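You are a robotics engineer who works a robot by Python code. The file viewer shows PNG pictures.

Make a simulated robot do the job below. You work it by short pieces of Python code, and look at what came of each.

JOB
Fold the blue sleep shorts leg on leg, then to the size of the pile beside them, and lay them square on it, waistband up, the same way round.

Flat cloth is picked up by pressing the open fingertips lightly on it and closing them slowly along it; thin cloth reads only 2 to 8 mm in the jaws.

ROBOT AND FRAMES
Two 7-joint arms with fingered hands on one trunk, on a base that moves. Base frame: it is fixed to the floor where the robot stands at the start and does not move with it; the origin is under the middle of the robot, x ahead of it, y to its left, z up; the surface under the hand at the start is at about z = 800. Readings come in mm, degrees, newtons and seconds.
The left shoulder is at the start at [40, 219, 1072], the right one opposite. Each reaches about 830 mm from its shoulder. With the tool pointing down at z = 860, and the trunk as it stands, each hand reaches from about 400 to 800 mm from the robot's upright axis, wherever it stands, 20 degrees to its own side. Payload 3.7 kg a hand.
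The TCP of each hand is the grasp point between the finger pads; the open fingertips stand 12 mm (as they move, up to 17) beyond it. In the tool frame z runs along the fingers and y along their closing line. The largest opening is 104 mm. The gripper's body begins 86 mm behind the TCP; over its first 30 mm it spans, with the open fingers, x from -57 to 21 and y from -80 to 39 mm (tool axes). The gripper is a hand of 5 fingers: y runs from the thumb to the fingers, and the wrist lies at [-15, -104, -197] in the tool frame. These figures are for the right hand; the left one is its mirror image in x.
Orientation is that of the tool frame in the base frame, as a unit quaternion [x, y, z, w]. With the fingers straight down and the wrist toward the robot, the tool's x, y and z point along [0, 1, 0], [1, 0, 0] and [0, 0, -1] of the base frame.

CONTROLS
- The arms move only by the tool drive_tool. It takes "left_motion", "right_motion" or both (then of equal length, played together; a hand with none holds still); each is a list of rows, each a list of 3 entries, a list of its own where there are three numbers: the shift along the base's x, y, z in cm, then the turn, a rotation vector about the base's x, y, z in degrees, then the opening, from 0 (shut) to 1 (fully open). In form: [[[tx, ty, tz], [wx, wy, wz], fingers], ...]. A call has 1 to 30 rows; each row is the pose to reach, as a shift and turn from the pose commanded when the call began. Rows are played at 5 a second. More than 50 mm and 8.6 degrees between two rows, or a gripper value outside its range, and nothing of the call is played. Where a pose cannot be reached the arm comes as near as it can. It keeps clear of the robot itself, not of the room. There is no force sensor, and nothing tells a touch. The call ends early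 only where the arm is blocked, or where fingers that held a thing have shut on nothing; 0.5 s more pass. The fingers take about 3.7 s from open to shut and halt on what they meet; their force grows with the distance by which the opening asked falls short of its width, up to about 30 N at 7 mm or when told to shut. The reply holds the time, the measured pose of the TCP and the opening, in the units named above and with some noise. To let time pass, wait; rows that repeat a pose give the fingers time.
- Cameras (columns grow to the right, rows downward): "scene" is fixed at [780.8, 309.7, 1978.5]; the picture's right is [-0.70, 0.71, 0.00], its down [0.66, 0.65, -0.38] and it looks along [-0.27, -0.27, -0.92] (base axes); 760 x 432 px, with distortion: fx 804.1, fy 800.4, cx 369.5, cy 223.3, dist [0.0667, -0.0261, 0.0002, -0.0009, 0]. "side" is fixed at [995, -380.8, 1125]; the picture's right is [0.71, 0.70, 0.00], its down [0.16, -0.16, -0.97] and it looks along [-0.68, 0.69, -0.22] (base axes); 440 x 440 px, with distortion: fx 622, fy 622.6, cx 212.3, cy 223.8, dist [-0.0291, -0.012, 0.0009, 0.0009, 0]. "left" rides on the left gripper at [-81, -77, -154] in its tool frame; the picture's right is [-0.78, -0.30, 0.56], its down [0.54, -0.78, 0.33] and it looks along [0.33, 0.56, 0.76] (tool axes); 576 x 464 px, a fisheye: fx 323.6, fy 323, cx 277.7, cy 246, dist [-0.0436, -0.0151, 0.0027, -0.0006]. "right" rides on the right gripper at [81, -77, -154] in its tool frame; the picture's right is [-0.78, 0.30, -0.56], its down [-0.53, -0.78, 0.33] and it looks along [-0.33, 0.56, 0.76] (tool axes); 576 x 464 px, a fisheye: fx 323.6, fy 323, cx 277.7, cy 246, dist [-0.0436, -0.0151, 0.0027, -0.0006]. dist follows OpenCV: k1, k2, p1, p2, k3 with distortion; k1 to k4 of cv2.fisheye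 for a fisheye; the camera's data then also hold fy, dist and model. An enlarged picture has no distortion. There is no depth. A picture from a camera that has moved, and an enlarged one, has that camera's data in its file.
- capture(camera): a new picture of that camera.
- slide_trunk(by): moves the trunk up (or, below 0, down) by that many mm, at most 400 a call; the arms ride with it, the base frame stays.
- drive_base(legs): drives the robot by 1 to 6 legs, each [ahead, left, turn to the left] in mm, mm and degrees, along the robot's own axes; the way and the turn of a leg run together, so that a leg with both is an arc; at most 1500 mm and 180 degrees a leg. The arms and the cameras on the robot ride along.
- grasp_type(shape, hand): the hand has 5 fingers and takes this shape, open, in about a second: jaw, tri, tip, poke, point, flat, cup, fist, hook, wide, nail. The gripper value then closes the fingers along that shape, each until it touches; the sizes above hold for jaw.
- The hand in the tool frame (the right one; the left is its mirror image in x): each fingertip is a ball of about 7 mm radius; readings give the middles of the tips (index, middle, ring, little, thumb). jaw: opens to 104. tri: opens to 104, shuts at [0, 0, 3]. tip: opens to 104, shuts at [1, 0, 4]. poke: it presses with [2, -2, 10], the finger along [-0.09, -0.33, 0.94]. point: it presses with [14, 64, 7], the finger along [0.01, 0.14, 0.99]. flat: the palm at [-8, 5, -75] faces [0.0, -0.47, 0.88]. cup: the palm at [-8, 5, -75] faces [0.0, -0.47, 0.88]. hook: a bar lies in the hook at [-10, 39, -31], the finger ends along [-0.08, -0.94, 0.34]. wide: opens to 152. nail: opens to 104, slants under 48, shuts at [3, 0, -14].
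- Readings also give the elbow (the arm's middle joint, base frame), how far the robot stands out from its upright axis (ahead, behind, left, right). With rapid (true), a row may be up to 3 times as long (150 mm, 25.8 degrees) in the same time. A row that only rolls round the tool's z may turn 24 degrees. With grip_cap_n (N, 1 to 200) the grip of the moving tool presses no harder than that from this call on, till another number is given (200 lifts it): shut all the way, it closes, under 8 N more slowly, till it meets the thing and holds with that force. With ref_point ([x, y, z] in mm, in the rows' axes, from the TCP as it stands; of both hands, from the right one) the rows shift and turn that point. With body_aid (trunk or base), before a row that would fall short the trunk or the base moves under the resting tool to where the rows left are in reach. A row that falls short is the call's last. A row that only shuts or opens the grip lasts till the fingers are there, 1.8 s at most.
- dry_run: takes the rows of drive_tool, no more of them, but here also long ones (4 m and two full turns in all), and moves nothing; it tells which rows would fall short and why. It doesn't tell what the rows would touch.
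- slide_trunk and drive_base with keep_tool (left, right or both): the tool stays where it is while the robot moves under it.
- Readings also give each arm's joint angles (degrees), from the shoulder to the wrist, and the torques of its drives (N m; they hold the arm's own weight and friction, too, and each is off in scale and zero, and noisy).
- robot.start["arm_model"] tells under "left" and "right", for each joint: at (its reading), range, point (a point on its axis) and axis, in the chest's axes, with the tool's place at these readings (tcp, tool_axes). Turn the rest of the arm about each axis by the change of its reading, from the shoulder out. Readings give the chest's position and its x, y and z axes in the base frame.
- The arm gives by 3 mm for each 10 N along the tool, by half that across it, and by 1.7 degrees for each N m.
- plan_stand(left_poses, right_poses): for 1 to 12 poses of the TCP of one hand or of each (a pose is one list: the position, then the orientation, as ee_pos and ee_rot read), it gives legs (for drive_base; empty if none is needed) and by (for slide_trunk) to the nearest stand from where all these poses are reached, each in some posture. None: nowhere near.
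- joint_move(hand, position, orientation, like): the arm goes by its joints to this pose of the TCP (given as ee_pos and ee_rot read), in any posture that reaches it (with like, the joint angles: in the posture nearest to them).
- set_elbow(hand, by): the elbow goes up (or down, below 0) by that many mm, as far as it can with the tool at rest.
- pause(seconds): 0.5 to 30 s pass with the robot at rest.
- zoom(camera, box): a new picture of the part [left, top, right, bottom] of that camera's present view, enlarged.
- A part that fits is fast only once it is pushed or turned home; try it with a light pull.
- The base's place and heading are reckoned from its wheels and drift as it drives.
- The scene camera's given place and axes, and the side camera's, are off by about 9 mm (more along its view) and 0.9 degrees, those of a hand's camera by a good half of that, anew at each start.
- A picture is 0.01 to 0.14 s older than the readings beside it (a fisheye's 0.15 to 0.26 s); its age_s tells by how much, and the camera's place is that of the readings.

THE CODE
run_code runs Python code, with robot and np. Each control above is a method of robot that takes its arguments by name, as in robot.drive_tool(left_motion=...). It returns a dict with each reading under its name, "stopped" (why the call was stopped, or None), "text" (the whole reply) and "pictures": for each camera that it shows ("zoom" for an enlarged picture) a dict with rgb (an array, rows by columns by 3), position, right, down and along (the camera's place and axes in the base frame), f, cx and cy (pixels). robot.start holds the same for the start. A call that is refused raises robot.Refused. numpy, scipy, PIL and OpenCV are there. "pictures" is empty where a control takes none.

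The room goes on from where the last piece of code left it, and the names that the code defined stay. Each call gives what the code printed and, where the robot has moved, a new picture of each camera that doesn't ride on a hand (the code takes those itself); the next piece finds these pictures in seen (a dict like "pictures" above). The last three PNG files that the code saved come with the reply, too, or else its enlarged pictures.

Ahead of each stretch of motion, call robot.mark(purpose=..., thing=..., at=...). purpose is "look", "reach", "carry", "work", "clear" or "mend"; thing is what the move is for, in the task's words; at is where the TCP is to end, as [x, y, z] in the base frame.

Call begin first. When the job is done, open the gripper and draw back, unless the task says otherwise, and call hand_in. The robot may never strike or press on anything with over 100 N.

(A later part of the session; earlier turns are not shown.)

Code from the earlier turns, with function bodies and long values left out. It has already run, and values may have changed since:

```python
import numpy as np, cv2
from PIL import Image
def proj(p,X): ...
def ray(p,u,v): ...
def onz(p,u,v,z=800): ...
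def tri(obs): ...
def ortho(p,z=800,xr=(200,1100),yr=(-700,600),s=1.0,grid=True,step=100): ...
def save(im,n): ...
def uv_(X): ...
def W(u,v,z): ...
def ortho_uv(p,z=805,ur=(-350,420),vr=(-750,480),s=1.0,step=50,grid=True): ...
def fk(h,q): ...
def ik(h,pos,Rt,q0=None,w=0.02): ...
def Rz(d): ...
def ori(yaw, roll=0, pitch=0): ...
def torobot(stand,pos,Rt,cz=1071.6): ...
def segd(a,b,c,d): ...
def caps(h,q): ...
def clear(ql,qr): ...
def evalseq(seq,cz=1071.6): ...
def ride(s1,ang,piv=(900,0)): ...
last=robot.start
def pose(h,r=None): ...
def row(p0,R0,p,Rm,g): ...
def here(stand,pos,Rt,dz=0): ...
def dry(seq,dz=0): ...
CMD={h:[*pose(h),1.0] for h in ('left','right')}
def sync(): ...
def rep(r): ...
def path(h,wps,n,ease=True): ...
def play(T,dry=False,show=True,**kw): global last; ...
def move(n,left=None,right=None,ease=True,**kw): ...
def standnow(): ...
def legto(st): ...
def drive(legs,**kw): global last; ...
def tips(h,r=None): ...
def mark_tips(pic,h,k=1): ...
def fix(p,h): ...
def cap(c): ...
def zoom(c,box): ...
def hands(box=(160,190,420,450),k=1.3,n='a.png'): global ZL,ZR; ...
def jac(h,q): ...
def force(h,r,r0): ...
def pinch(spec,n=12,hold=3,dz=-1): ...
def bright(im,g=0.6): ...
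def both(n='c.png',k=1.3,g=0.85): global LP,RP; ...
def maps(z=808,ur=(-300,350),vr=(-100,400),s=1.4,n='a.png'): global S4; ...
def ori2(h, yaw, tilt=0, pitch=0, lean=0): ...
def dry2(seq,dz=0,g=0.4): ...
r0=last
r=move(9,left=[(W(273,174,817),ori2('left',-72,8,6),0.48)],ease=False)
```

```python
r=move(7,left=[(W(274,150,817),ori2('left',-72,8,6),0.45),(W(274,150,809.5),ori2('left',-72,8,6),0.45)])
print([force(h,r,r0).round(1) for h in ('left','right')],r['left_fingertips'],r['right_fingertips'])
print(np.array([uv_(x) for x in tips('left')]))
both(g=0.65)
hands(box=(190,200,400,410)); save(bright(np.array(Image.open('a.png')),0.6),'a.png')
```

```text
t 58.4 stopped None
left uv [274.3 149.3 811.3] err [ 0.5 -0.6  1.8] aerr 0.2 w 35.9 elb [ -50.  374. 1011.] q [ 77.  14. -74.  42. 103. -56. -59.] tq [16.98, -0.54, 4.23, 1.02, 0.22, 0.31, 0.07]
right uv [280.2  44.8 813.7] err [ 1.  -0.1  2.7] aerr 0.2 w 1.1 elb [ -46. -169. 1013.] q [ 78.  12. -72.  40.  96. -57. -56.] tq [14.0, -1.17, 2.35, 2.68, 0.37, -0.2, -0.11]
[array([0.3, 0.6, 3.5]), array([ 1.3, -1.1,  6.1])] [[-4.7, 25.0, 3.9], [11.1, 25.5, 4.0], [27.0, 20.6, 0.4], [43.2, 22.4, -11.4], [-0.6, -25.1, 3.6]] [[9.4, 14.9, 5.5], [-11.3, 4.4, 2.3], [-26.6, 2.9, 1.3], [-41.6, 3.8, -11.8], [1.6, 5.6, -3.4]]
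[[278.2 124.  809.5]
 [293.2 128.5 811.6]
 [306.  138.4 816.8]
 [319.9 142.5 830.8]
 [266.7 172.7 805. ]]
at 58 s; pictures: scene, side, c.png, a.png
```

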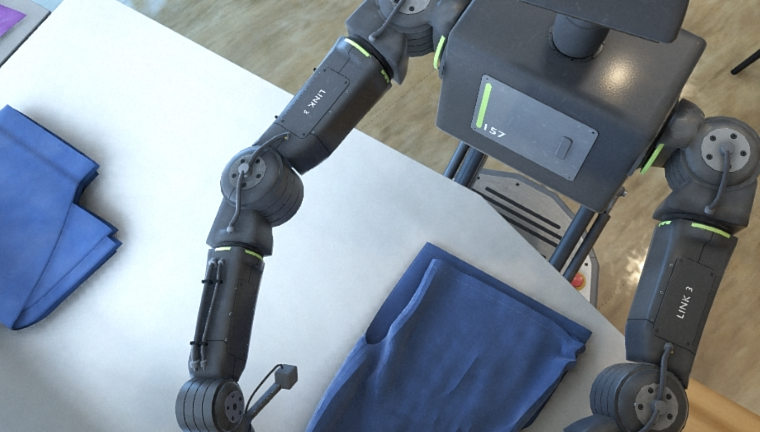

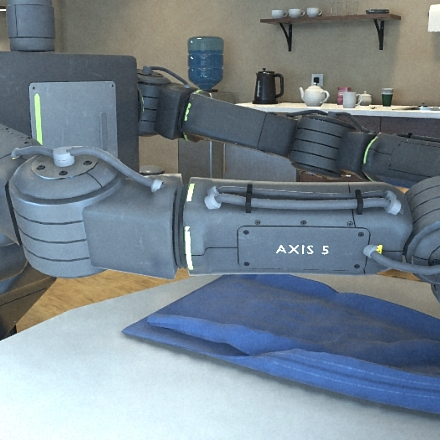

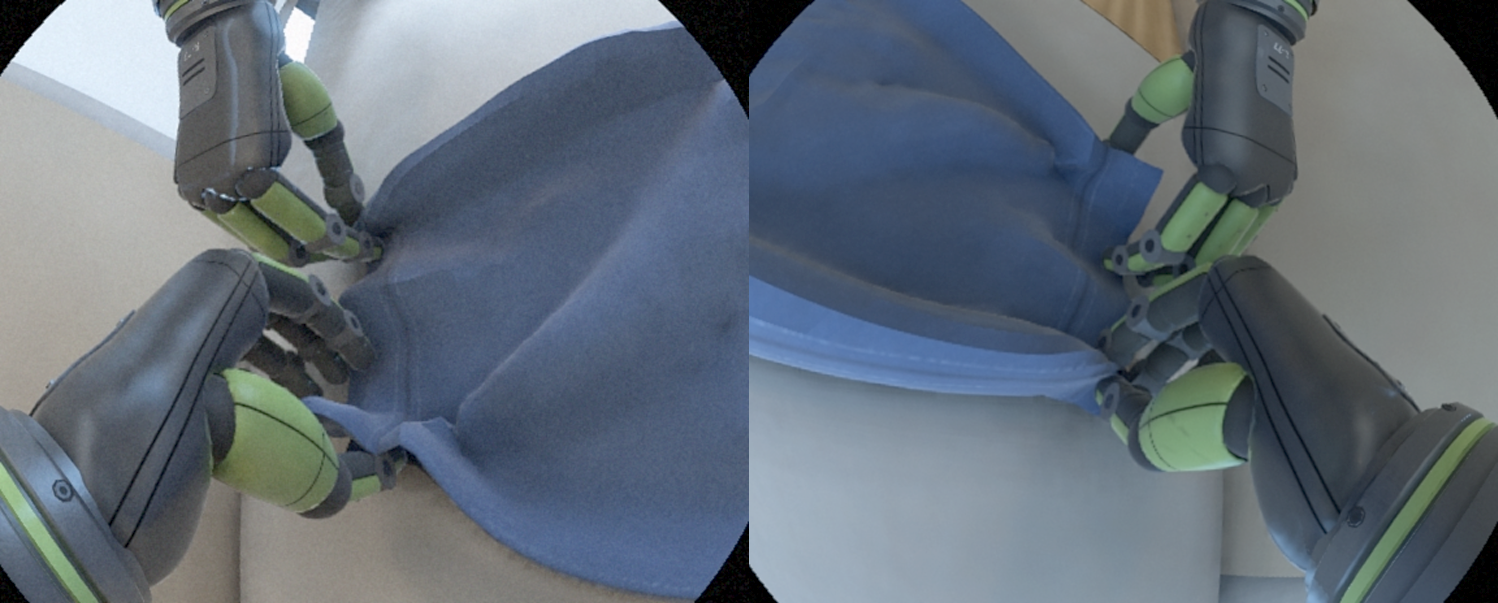

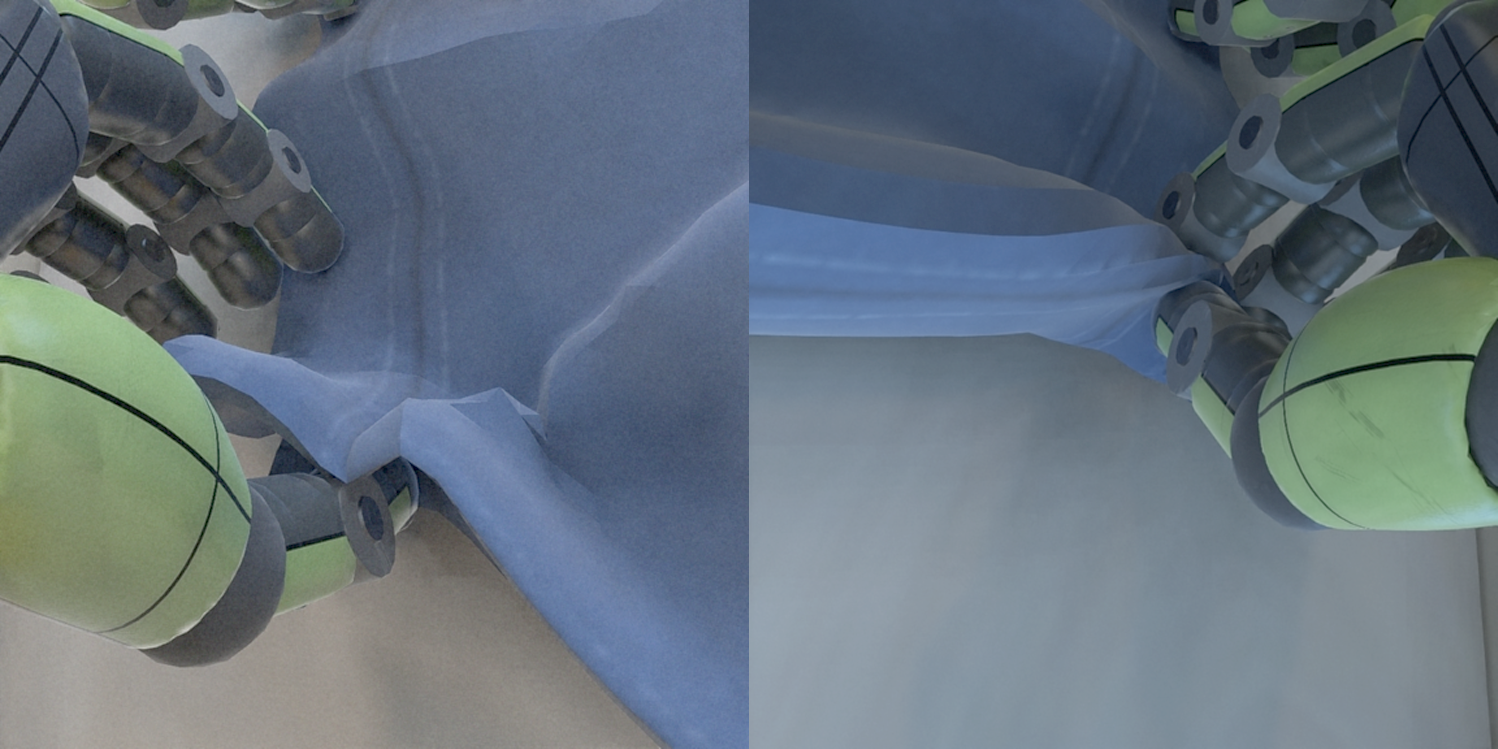

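```python
p0=CMD['left'][0].copy(); yv=CMD['left'][1][:,1]*np.array([1,1,0])
rows=[]
for i in range(1,15):
    f=min(i/11,1)
    rows.append((p0+yv*10*f+np.array([0,0,-2*f]),ori2('left',-72,8,6+6*f),0.38*(1-f)))
r=play({'left':rows})
print([force(h,r,r0).round(1) for h in ('left','right')],r['left_fingertips'],r['right_fingertips'])
print(np.array([uv_(x) for x in tips('left')]))
both(g=0.65)
hands(box=(190,200,400,410)); save(bright(np.array(Image.open('a.png')),0.6),'a.png')
```

```text
t 61.7 stopped None
left uv [278.5 140.1 812.2] err [ 1.5 -0.1  4.7] aerr 0.3 w 4.9 elb [-53. 379. 998.] q [ 74.  15. -70.  42. 106. -52. -62.] tq [13.77, -1.39, 2.1, 1.19, 0.01, -0.46, 0.15]
right uv [280.1  45.  813.8] err [0.9 0.1 2.8] aerr 0.2 w 0.8 elb [ -46. -169. 1013.] q [ 78.  12. -72.  40.  96. -57. -56.] tq [14.07, -0.47, 2.23, 3.15, 0.3, -0.26, -0.04]
[array([2.2, 1.7, 8. ]), array([ 1.9, -0.4,  5.6])] [[-10.8, 11.0, 5.2], [11.4, 10.7, 2.8], [26.8, 4.5, 0.8], [43.0, 7.2, -11.9], [-6.3, -1.7, -0.5]] [[9.4, 14.9, 5.5], [-11.3, 4.4, 2.3], [-26.6, 2.9, 1.3], [-41.6, 3.8, -11.8], [1.6, 5.6, -3.4]]
[[272.8 125.4 808.1]
 [293.  133.6 813.2]
 [305.  144.8 815.9]
 [318.5 149.7 830.9]
 [272.  139.6 811.5]]
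at 62 s; pictures: scene, side, c.png, a.png
```

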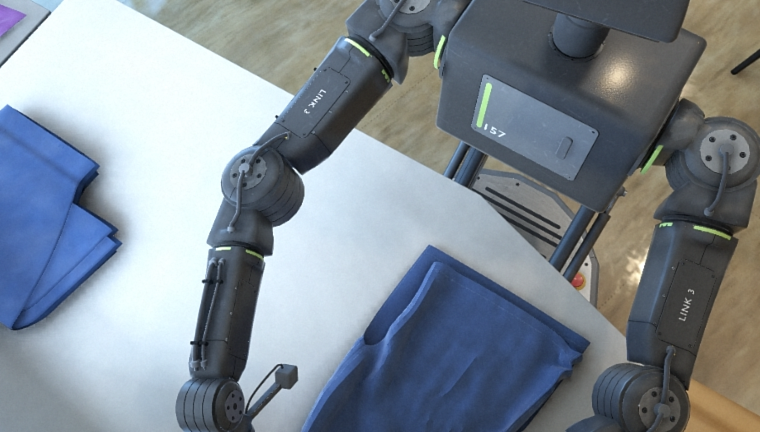

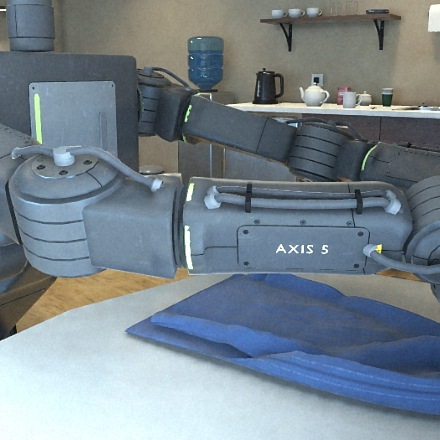

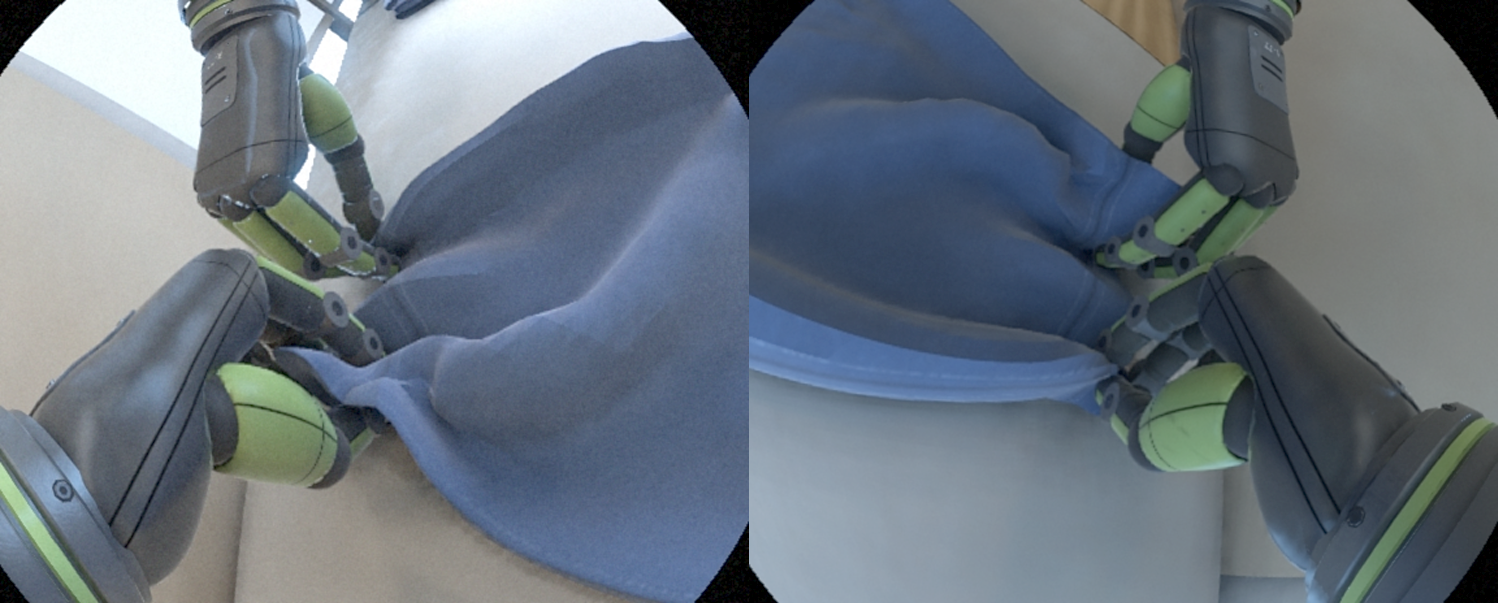

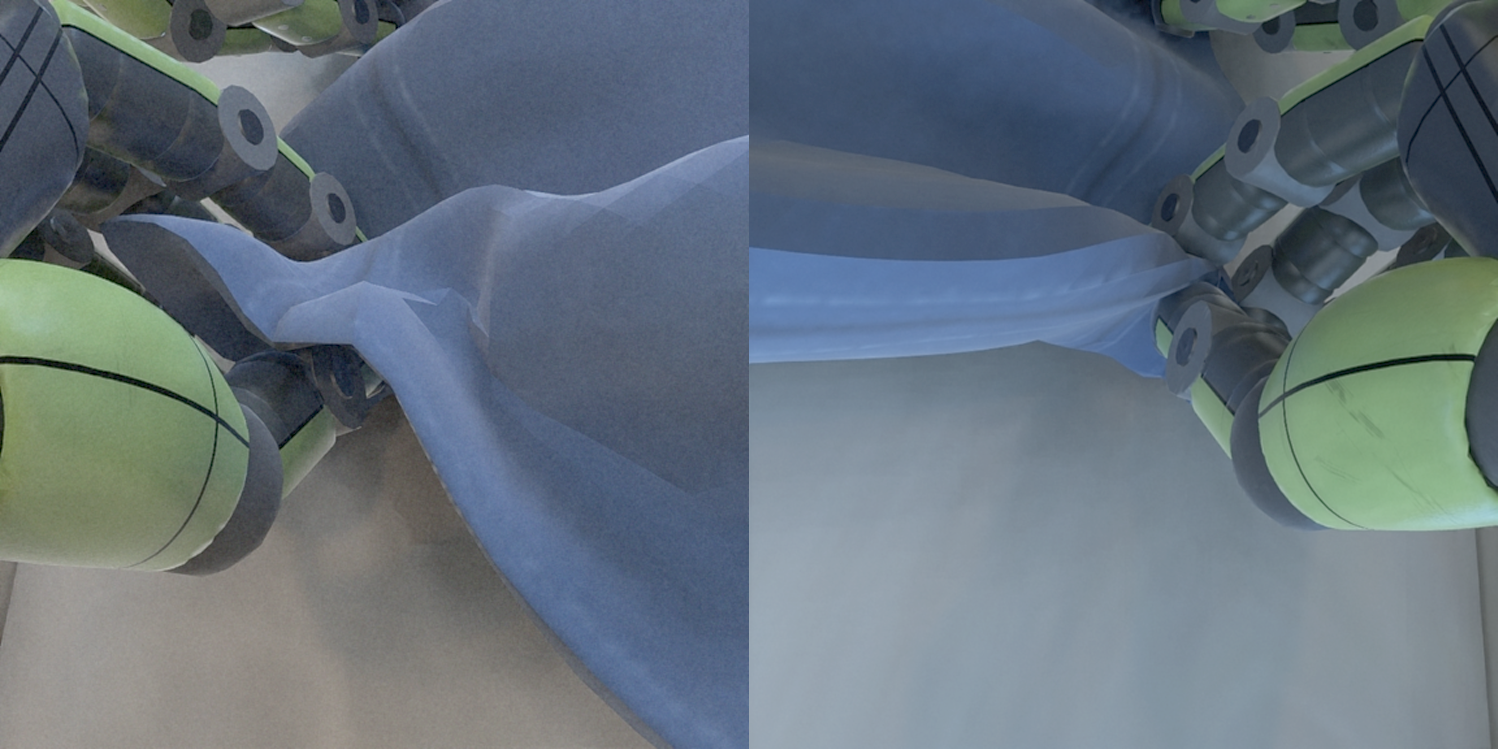

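```python
robot.mark(purpose='work',thing='blue sleep shorts, fold the waistband over the hems',at=W(30,150,1025).tolist())
r=move(7,left=[(W(268,142,835),ori2('left',-72,8,10),0),(W(222,150,872),ori2('left',-72,10,6,3),0)],right=[(W(270,44,835),ori2('right',72,10,2),0),(W(224,40,872),ori2('right',72,10,2,3),0)])
print(r['left_fingertips'],r['right_fingertips'])
both(g=0.65)
hands(box=(170,180,460,470)); save(bright(np.array(Image.open('a.png')),0.6),'a.png')
```

```text
t 63.8 stopped None
left uv [222.  149.9 871.1] err [ 0.  -0.1 -0.9] aerr 0.4 w 3.2 elb [ -70.  452. 1038.] q [ 82.  29. -80.  74.  95. -50. -36.] tq [17.19, -0.51, 7.51, 0.4, 0.17, 0.62, 0.08]
right uv [223.8  39.8 871.5] err [-0.1 -0.3 -0.5] aerr 0.2 w 0.0 elb [ -65. -248. 1032.] q [ 81.  26. -76.  72.  89. -56. -35.] tq [15.73, -0.22, 5.8, 2.16, 0.47, 0.62, -0.08]
[[-5.7, 13.9, 4.7], [11.7, 9.2, 2.9], [27.4, 4.8, -0.2], [42.2, 4.4, -12.1], [-3.2, -0.5, 0.3]] [[9.4, 14.9, 5.5], [-11.4, 3.8, 3.3], [-26.9, 1.9, 0.1], [-41.6, 3.8, -11.8], [3.1, 5.1, -2.6]]
Traceback (most recent call last):
  File "code41", line 6, in <module>
    hands(box=(170,180,460,470)); save(bright(np.array(Image.open('a.png')),0.6),'a.png')
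    ~~~~~^^^^^^^^^^^^^^^^^^^^^^^
  File "code16", line 6, in hands
    ZL=zoom('left',list(box));ZR=zoom('right',[576-box[2]-20,box[1],576-box[0]-20,box[3]])
  File "code15", line 15, in zoom
    p=robot.zoom(camera=c,box=box)['pictures']['zoom']
      ~~~~~~~~~~^^^^^^^^^^^^^^^^^^
Refused: 470 is not a number from 0 to 464
at 64 s; pictures: scene, side, c.png
```

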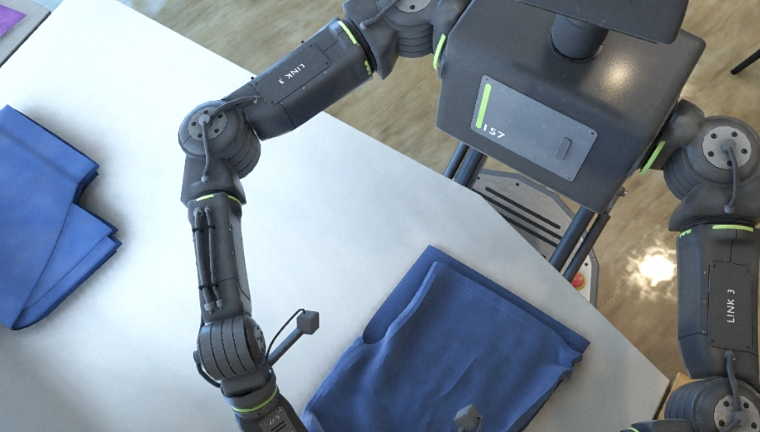

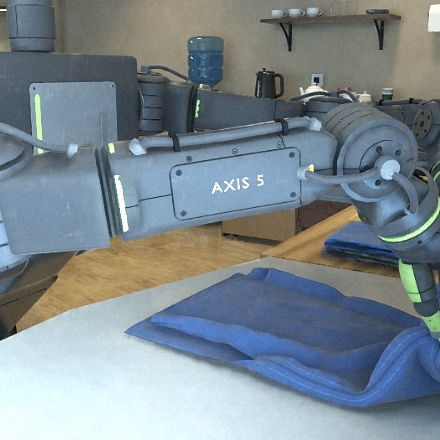

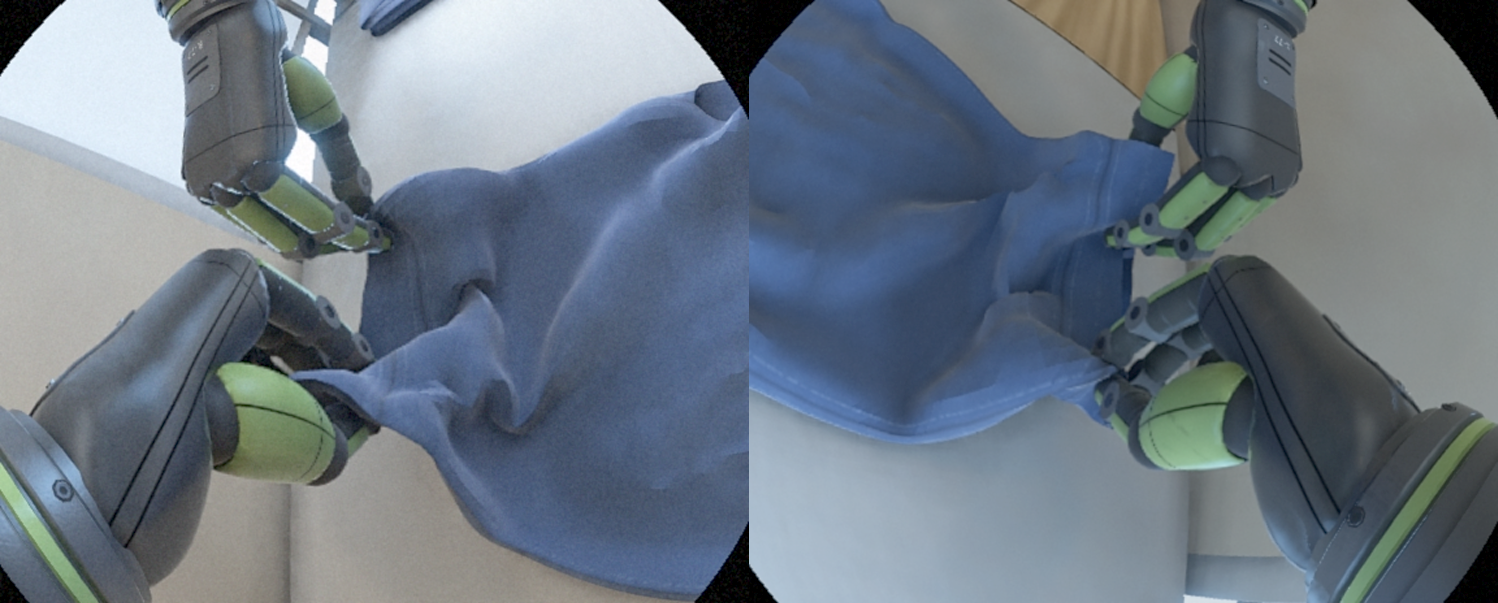

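```python
sa=(-397,95,0)
for ub in (-640,-660):
  sb=(ub,95,0)
  seq=[(sa,((50,152,1025),ori2('left',-72,10,4,25)),((50,38,1025),ori2('right',72,10,2,25))),
     (sb,((50,152,1025),ori2('left',-72,10,4,25)),((50,38,1025),ori2('right',72,10,2,25))),
     (sb,((-90,152,940),ori2('left',-72,10,3,38)),((-90,38,940),ori2('right',72,10,2,38))),
     (sb,((-205,152,835),ori2('left',-72,10,3,48)),((-205,38,835),ori2('right',72,10,2,48)))]
  print(ub,dry2(seq,g=0))
r=move(12,left=[(W(150,152,955),ori2('left',-72,10,5,15),0),(W(55,152,1028),ori2('left',-72,10,4,25),0)],right=[(W(152,39,955),ori2('right',72,10,2,15),0),(W(57,38,1028),ori2('right',72,10,2,25),0)])
print(r['left_fingertips'],r['right_fingertips'])
both(g=0.65); maps()
zs=zoom('side',[100,100,440,440]);save(cv2.resize(zs['rgb'],None,fx=2.2,fy=2.2,interpolation=cv2.INTER_CUBIC),'b.png')
```

```text
-640 every row is in reach

-660 every row is in reach

t 67.9 stopped None
left uv [  55.   151.5 1028.4] err [ 0.1 -0.5  0.4] aerr 0.2 w 3.0 elb [-134.  538. 1115.] q [100.  48. -78. 128.  68. -57.   7.] tq [12.17, -0.55, 6.43, -2.08, -0.76, 0.6, 0.11]
right uv [  56.2   38.7 1027.6] err [-1.   0.5 -0.4] aerr 0.3 w 0.0 elb [-121. -339. 1096.] q [ 94.  46. -70. 128.  68. -64.   5.] tq [11.33, -0.4, 5.18, -0.99, -0.83, 0.65, -0.01]
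[[-5.7, 13.9, 4.7], [11.7, 9.2, 2.9], [27.4, 4.8, -0.2], [42.2, 4.4, -12.1], [-3.2, -0.5, 0.3]] [[10.9, 14.6, 6.4], [-11.4, 3.8, 3.3], [-26.9, 1.9, 0.1], [-41.6, 3.8, -11.8], [3.1, 5.1, -2.6]]
at 69 s; pictures: scene, side, c.png, a.png, b.png
```

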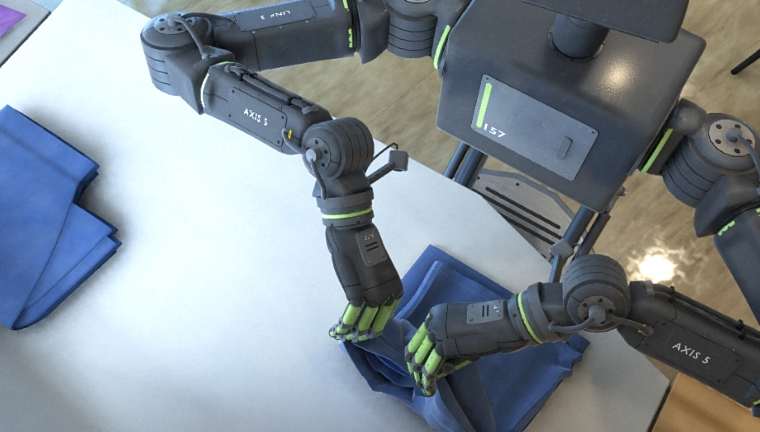

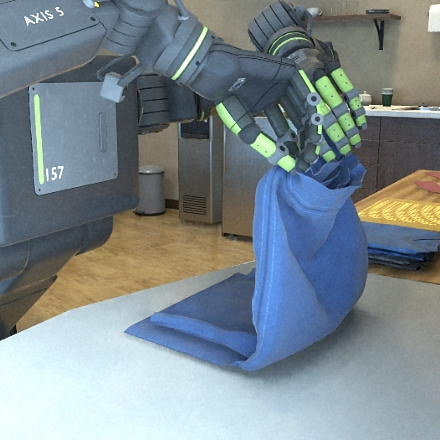

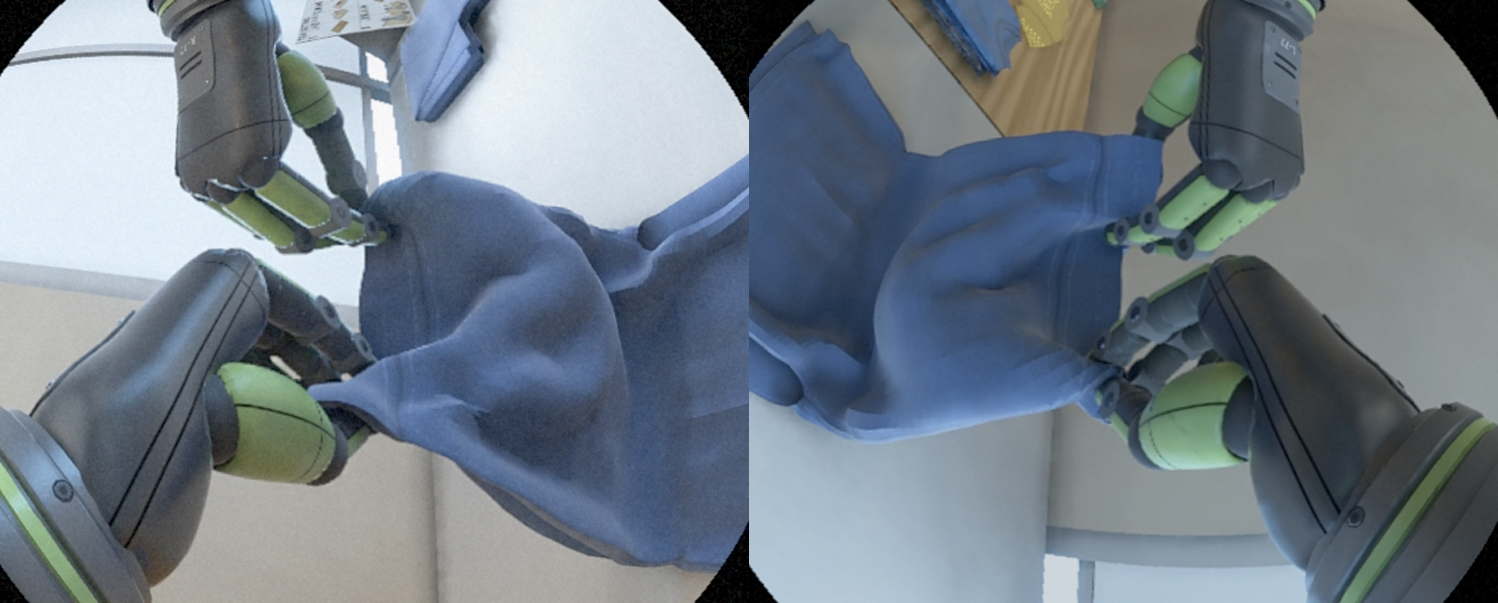

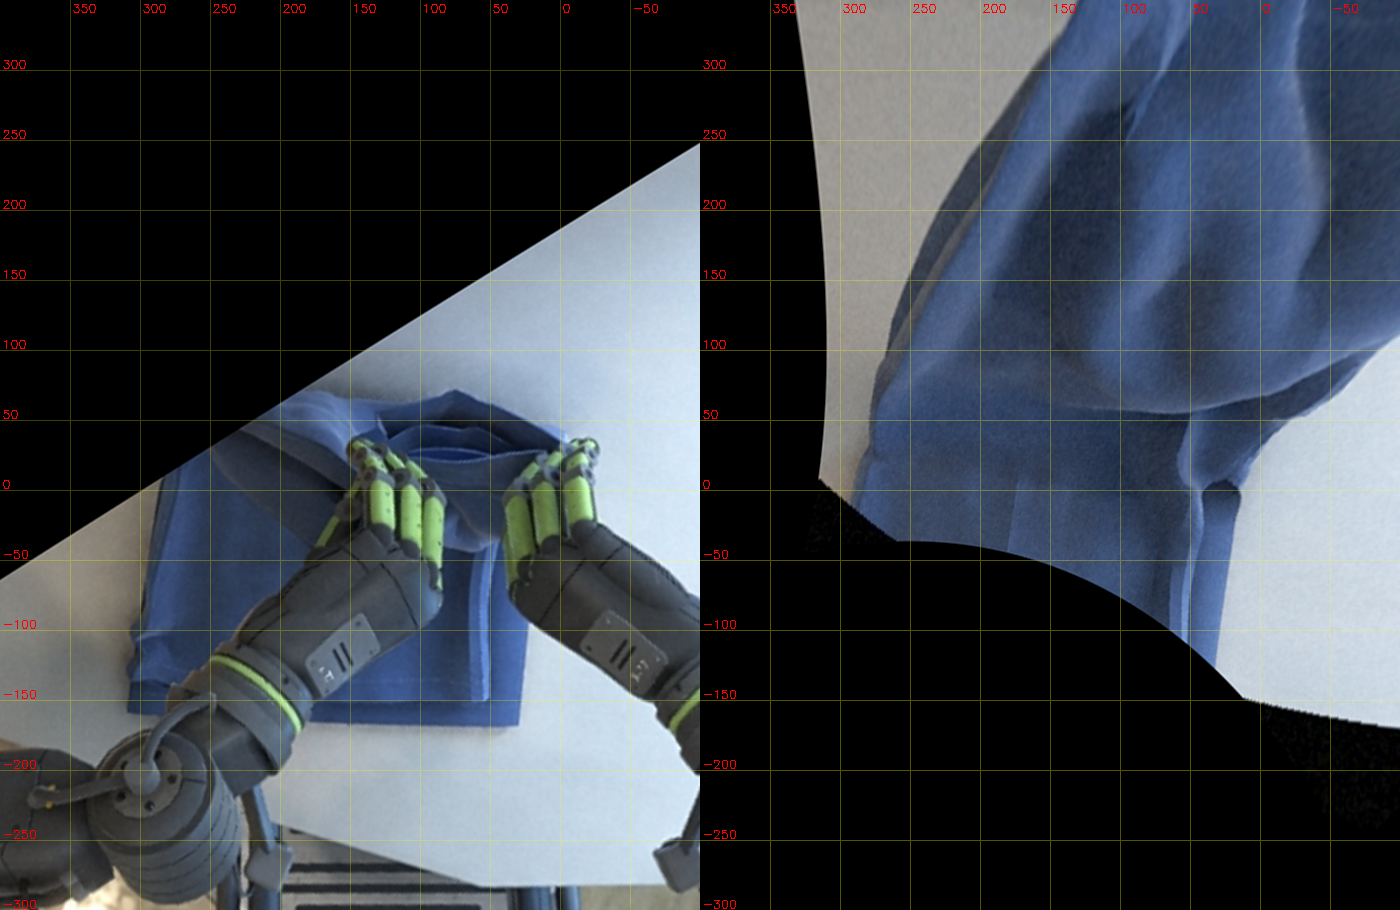

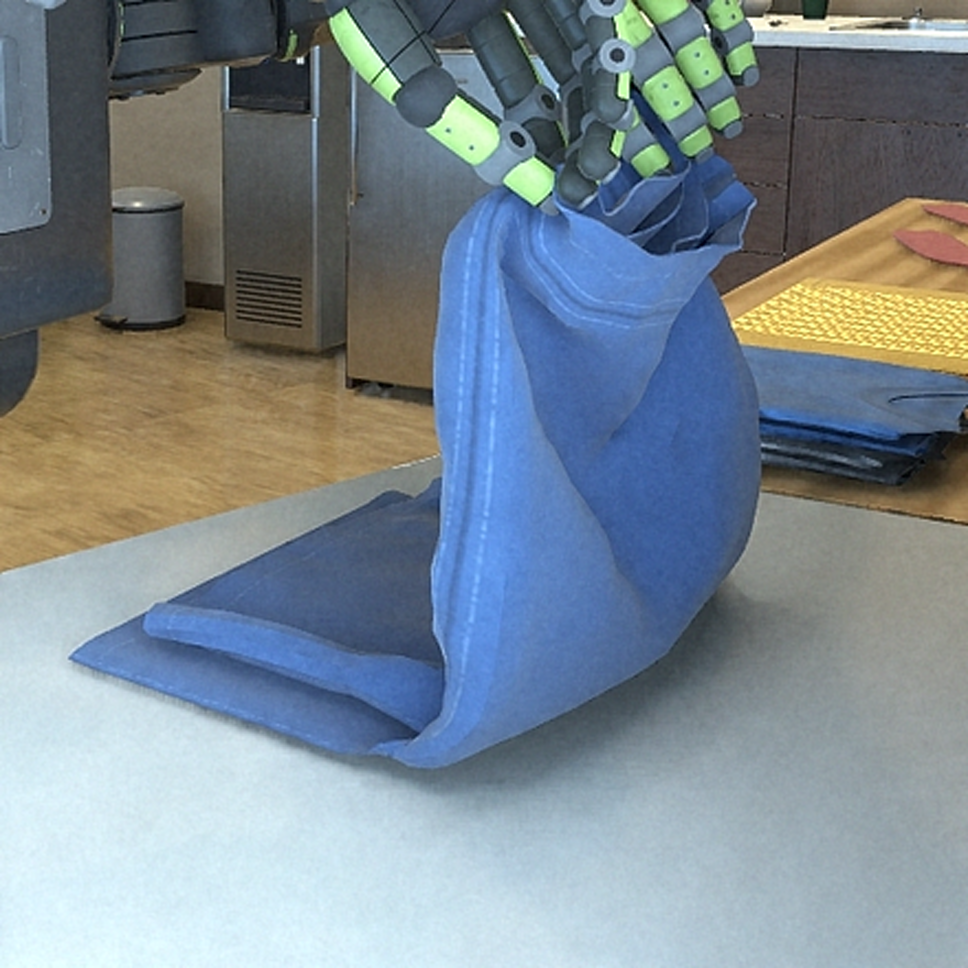

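```python
sb=(-638,115,0)
seq=[(sb,((55,152,1028),ori2('left',-72,10,4,25)),((57,38,1028),ori2('right',72,10,2,25))),
     (sb,((-90,152,940),ori2('left',-72,10,3,38)),((-90,38,940),ori2('right',72,10,2,38))),
     (sb,((-205,152,835),ori2('left',-72,10,3,48)),((-205,38,835),ori2('right',72,10,2,48)))]
t=dry2(seq,g=0);print(t)
if 'every' in t:
    lg=legto(sb); lg[2]=0.0; print(lg)
    r=drive([lg],keep_tool='both'); both(g=0.65); print(r['right_fingertips'])
```

```text
every row is in reach

[-240.66857731161846, 20.07832539358168, 0.0]
t 74.1 stopped None
left uv [  54.1  152.3 1027.8] err [0. 0. 0.] aerr 0.0 w 3.0 elb [-299.  439. 1103.] q [ 94.  22. -76.  66.  88. -48. -41.] tq [19.16, 0.39, 6.78, -0.26, -0.31, 1.01, 0.13]
right uv [  55.5   39.  1027.4] err [0. 0. 0.] aerr 0.0 w 0.0 elb [-303. -225. 1089.] q [ 91.  26. -70.  67.  84. -53. -43.] tq [17.23, 0.56, 5.31, 2.12, -0.11, 0.97, 0.03]
stand [-634.1  118.1] 0.1 [-76.6, 45.8, 12.8] [-74.7, 42.3, 1075.7]
[[10.9, 14.6, 6.4], [-11.4, 3.8, 3.3], [-26.9, 1.9, 0.1], [-41.6, 3.8, -11.8], [3.1, 5.1, -2.6]]
at 74 s; pictures: scene, side, c.png
```

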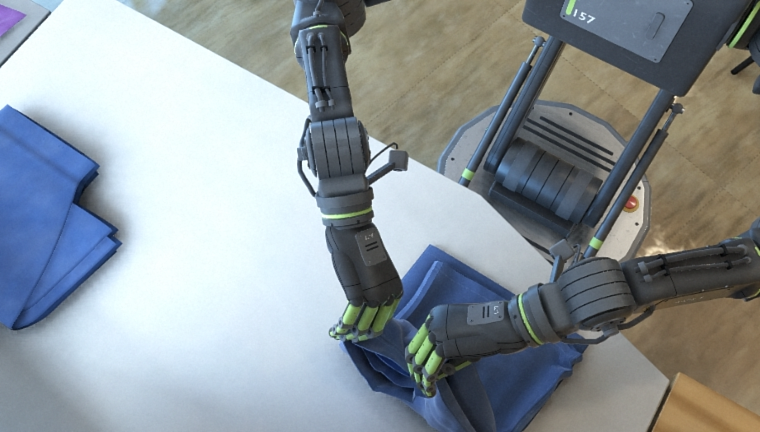

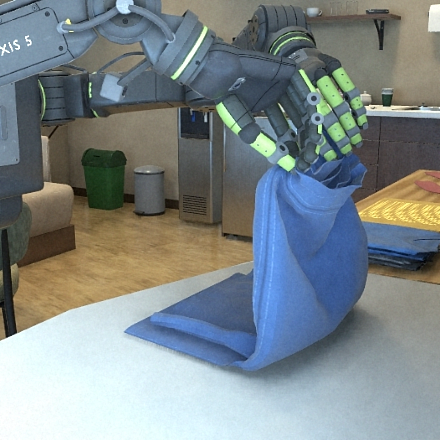

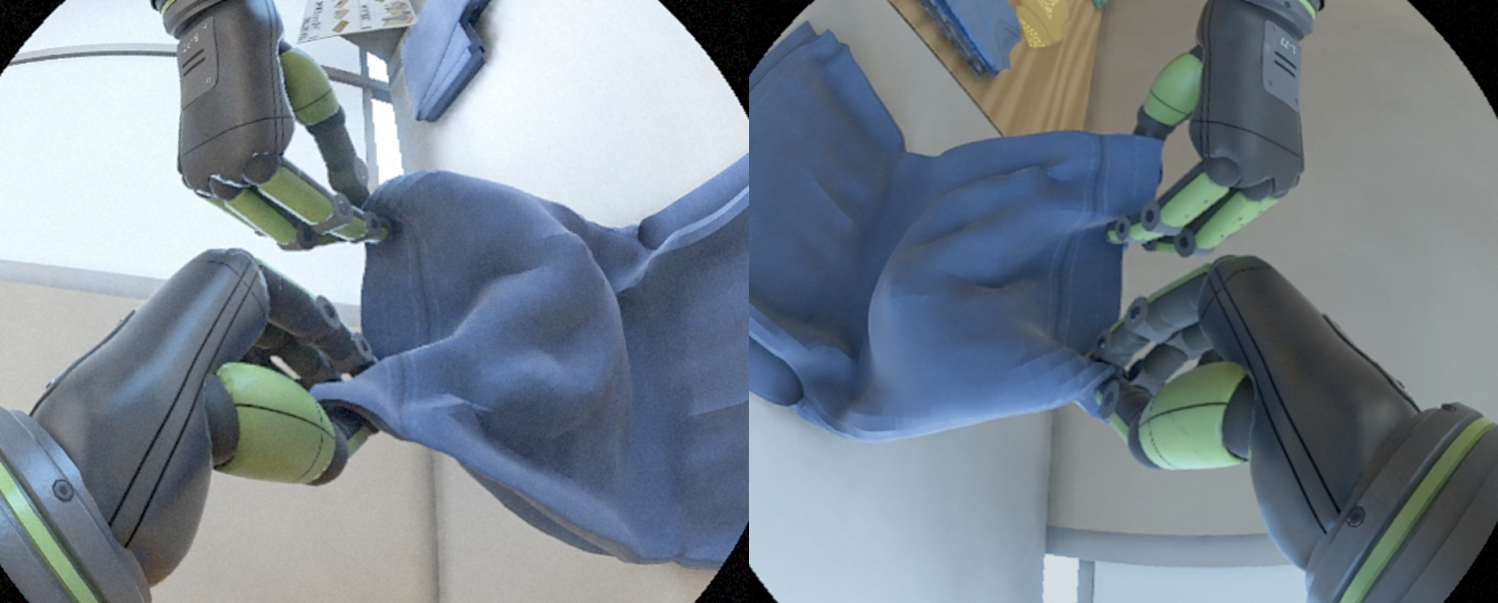

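```python
robot.mark(purpose='work',thing='blue sleep shorts, fold the waistband over the hems',at=W(-170,152,840).tolist())
r=move(11,left=[(W(-25,153,975),ori2('left',-72,10,4,33),0),(W(-115,154,895),ori2('left',-72,10,3,43),0)],right=[(W(-25,38,975),ori2('right',72,10,2,33),0),(W(-115,38,895),ori2('right',72,10,2,43),0)])
print(r['left_fingertips'],r['right_fingertips'])
both(g=0.65); S4=cap('scene'); save(ortho_uv(S4,z=815,ur=(-320,120),vr=(-100,400),s=2),'a.png')
zs=zoom('side',[80,160,380,440]);save(cv2.resize(zs['rgb'],None,fx=2.2,fy=2.2,interpolation=cv2.INTER_CUBIC),'b.png')
```

```text
t 76.7 stopped None
left uv [-116.7  153.6  895.2] err [-1.6 -0.8  0.2] aerr 0.3 w 1.9 elb [-373.  537.  980.] q [ 66.  43. -78. 123.  15. -46.   9.] tq [13.23, 1.35, 6.83, 1.08, -0.81, 0.23, 0.05]
right uv [-116.6   38.2  895.9] err [-1.6 -0.2  0.9] aerr 0.2 w 0.0 elb [-400. -331.  972.] q [ 60.  49. -71. 125.  20. -44.   1.] tq [11.26, 2.25, 5.25, 2.6, -0.78, 0.31, -0.1]
[[-6.1, 13.0, 4.7], [11.7, 7.9, 3.1], [27.0, 3.4, -0.3], [42.2, 4.4, -12.1], [-3.2, -0.5, 0.3]] [[10.9, 14.6, 6.4], [-11.4, 3.8, 3.3], [-26.9, 1.9, 0.1], [-41.6, 3.8, -11.8], [3.1, 5.1, -2.6]]
at 78 s; pictures: scene, side, c.png, a.png, b.png
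```

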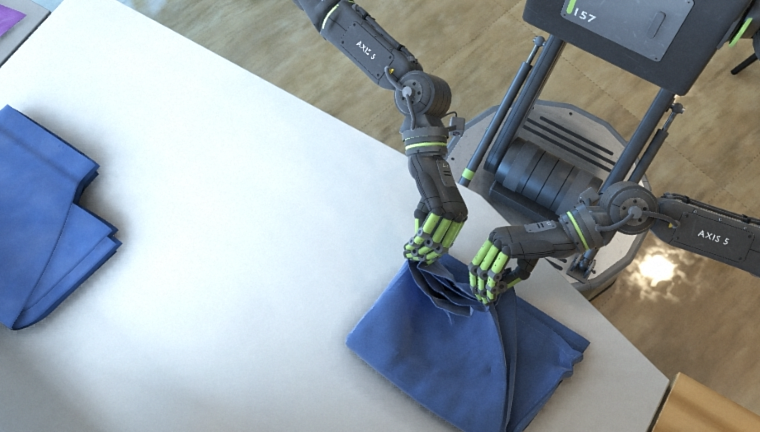

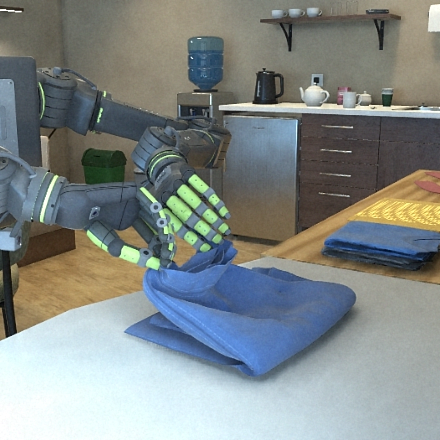

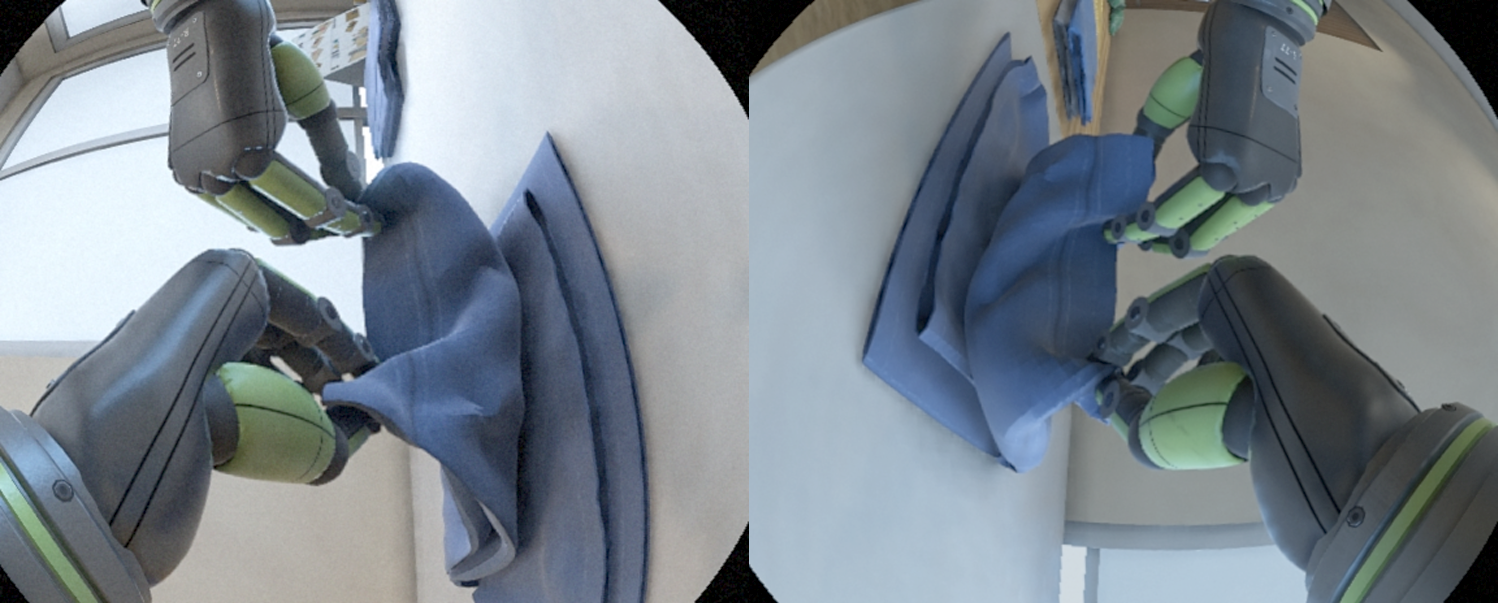

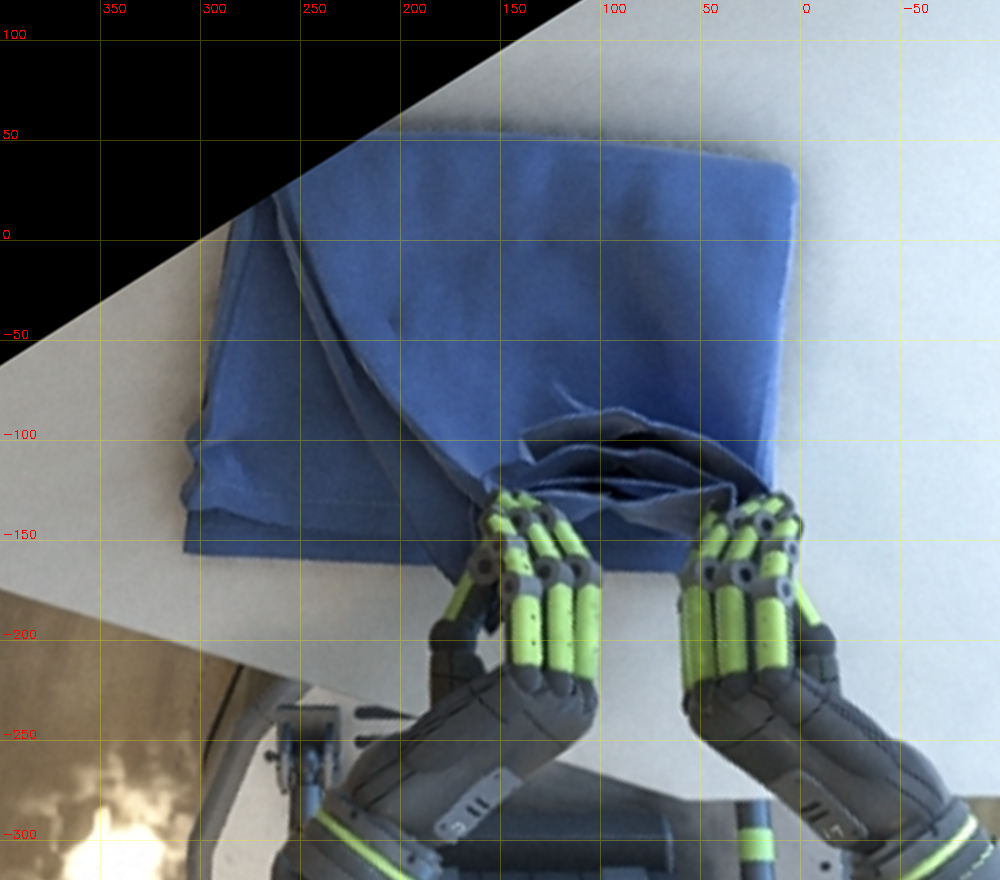

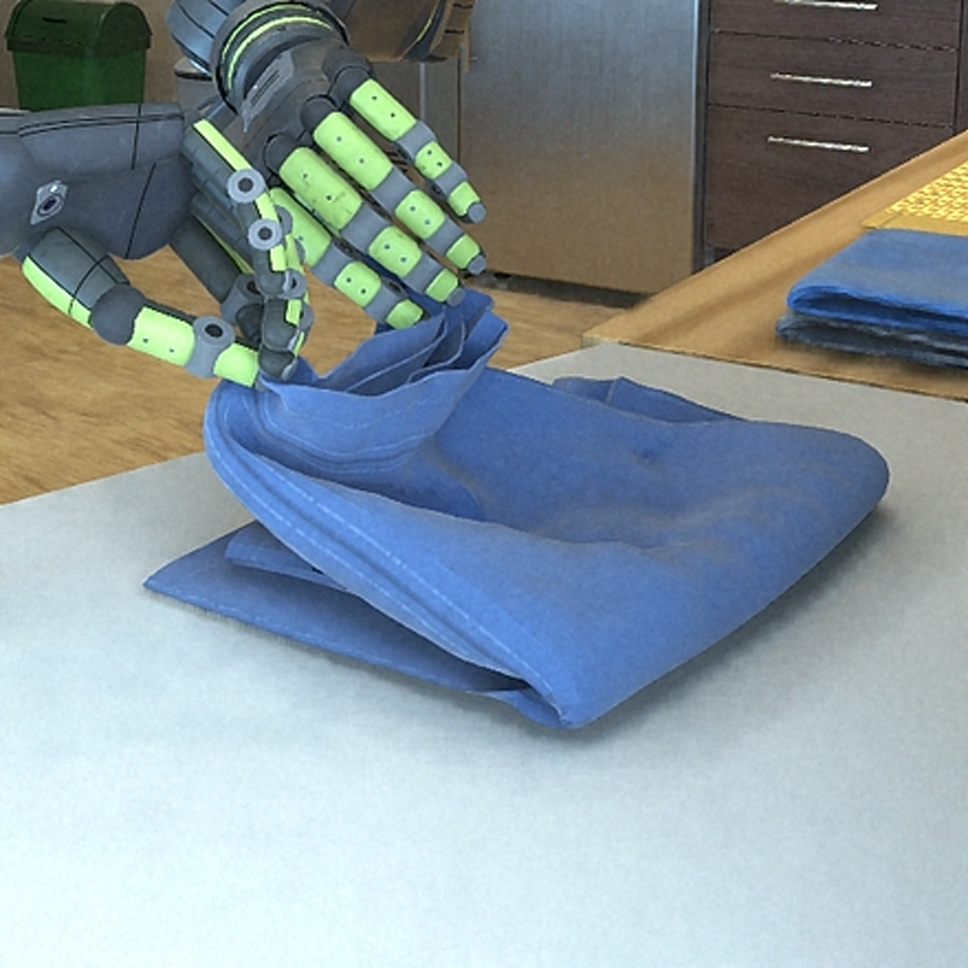

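```python
kw=dict(left=[(W(-174,156,850),ori2('left',-72,10,3,57),0)],right=[(W(-167,38,850),ori2('right',72,10,2,57),0)])
for h in kw:
    s=1 if h=='right' else -1
    p,Rm,_=kw[h][0]; print(h,'cam',uv_(p+Rm@[81*s,-77,-154]),'wrist',uv_(p+Rm@[-15*s,-104,-197]),'thumb base',uv_(p+Rm@[24*s,-60,-90]))
r=move(7,dry=True,**kw)
if 'every row is in reach' in r['text']:
    r=move(7,**kw)
    both(g=0.65); S4=cap('scene'); save(ortho_uv(S4,z=815,ur=(-320,120),vr=(-100,400),s=2),'a.png')
    zs=zoom('side',[80,160,380,440]);save(cv2.resize(zs['rgb'],None,fx=2.2,fy=2.2,interpolation=cv2.INTER_CUBIC),'b.png')
```

```text
left cam [-355.2  203.1  815.9] wrist [-363.4  258.6  908.9] thumb base [-273.3  205.1  846.2]
right cam [-349.    -6.8  817.3] wrist [-357.5  -61.4  910.8] thumb base [-267.    -9.7  847.2]
every row is in reach

t 81.7 stopped None
left uv [-175.   155.9  850.7] err [-1.  -0.3  0.7] aerr 0.4 w 1.9 elb [-434.  545.  904.] q [ 43.  45. -77. 130. -24. -46.  14.] tq [9.42, 2.1, 5.35, 2.76, -0.87, -0.13, 0.13]
right uv [-168.6   38.8  851. ] err [-1.7  0.4  1. ] aerr 0.2 w 0.0 elb [-466. -335.  901.] q [ 34.  50. -66. 131. -20. -39.  10.] tq [8.04, 3.96, 4.46, 5.19, -0.81, -0.15, -0.05]
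at 82 s; pictures: scene, side, c.png, a.png, b.png
```

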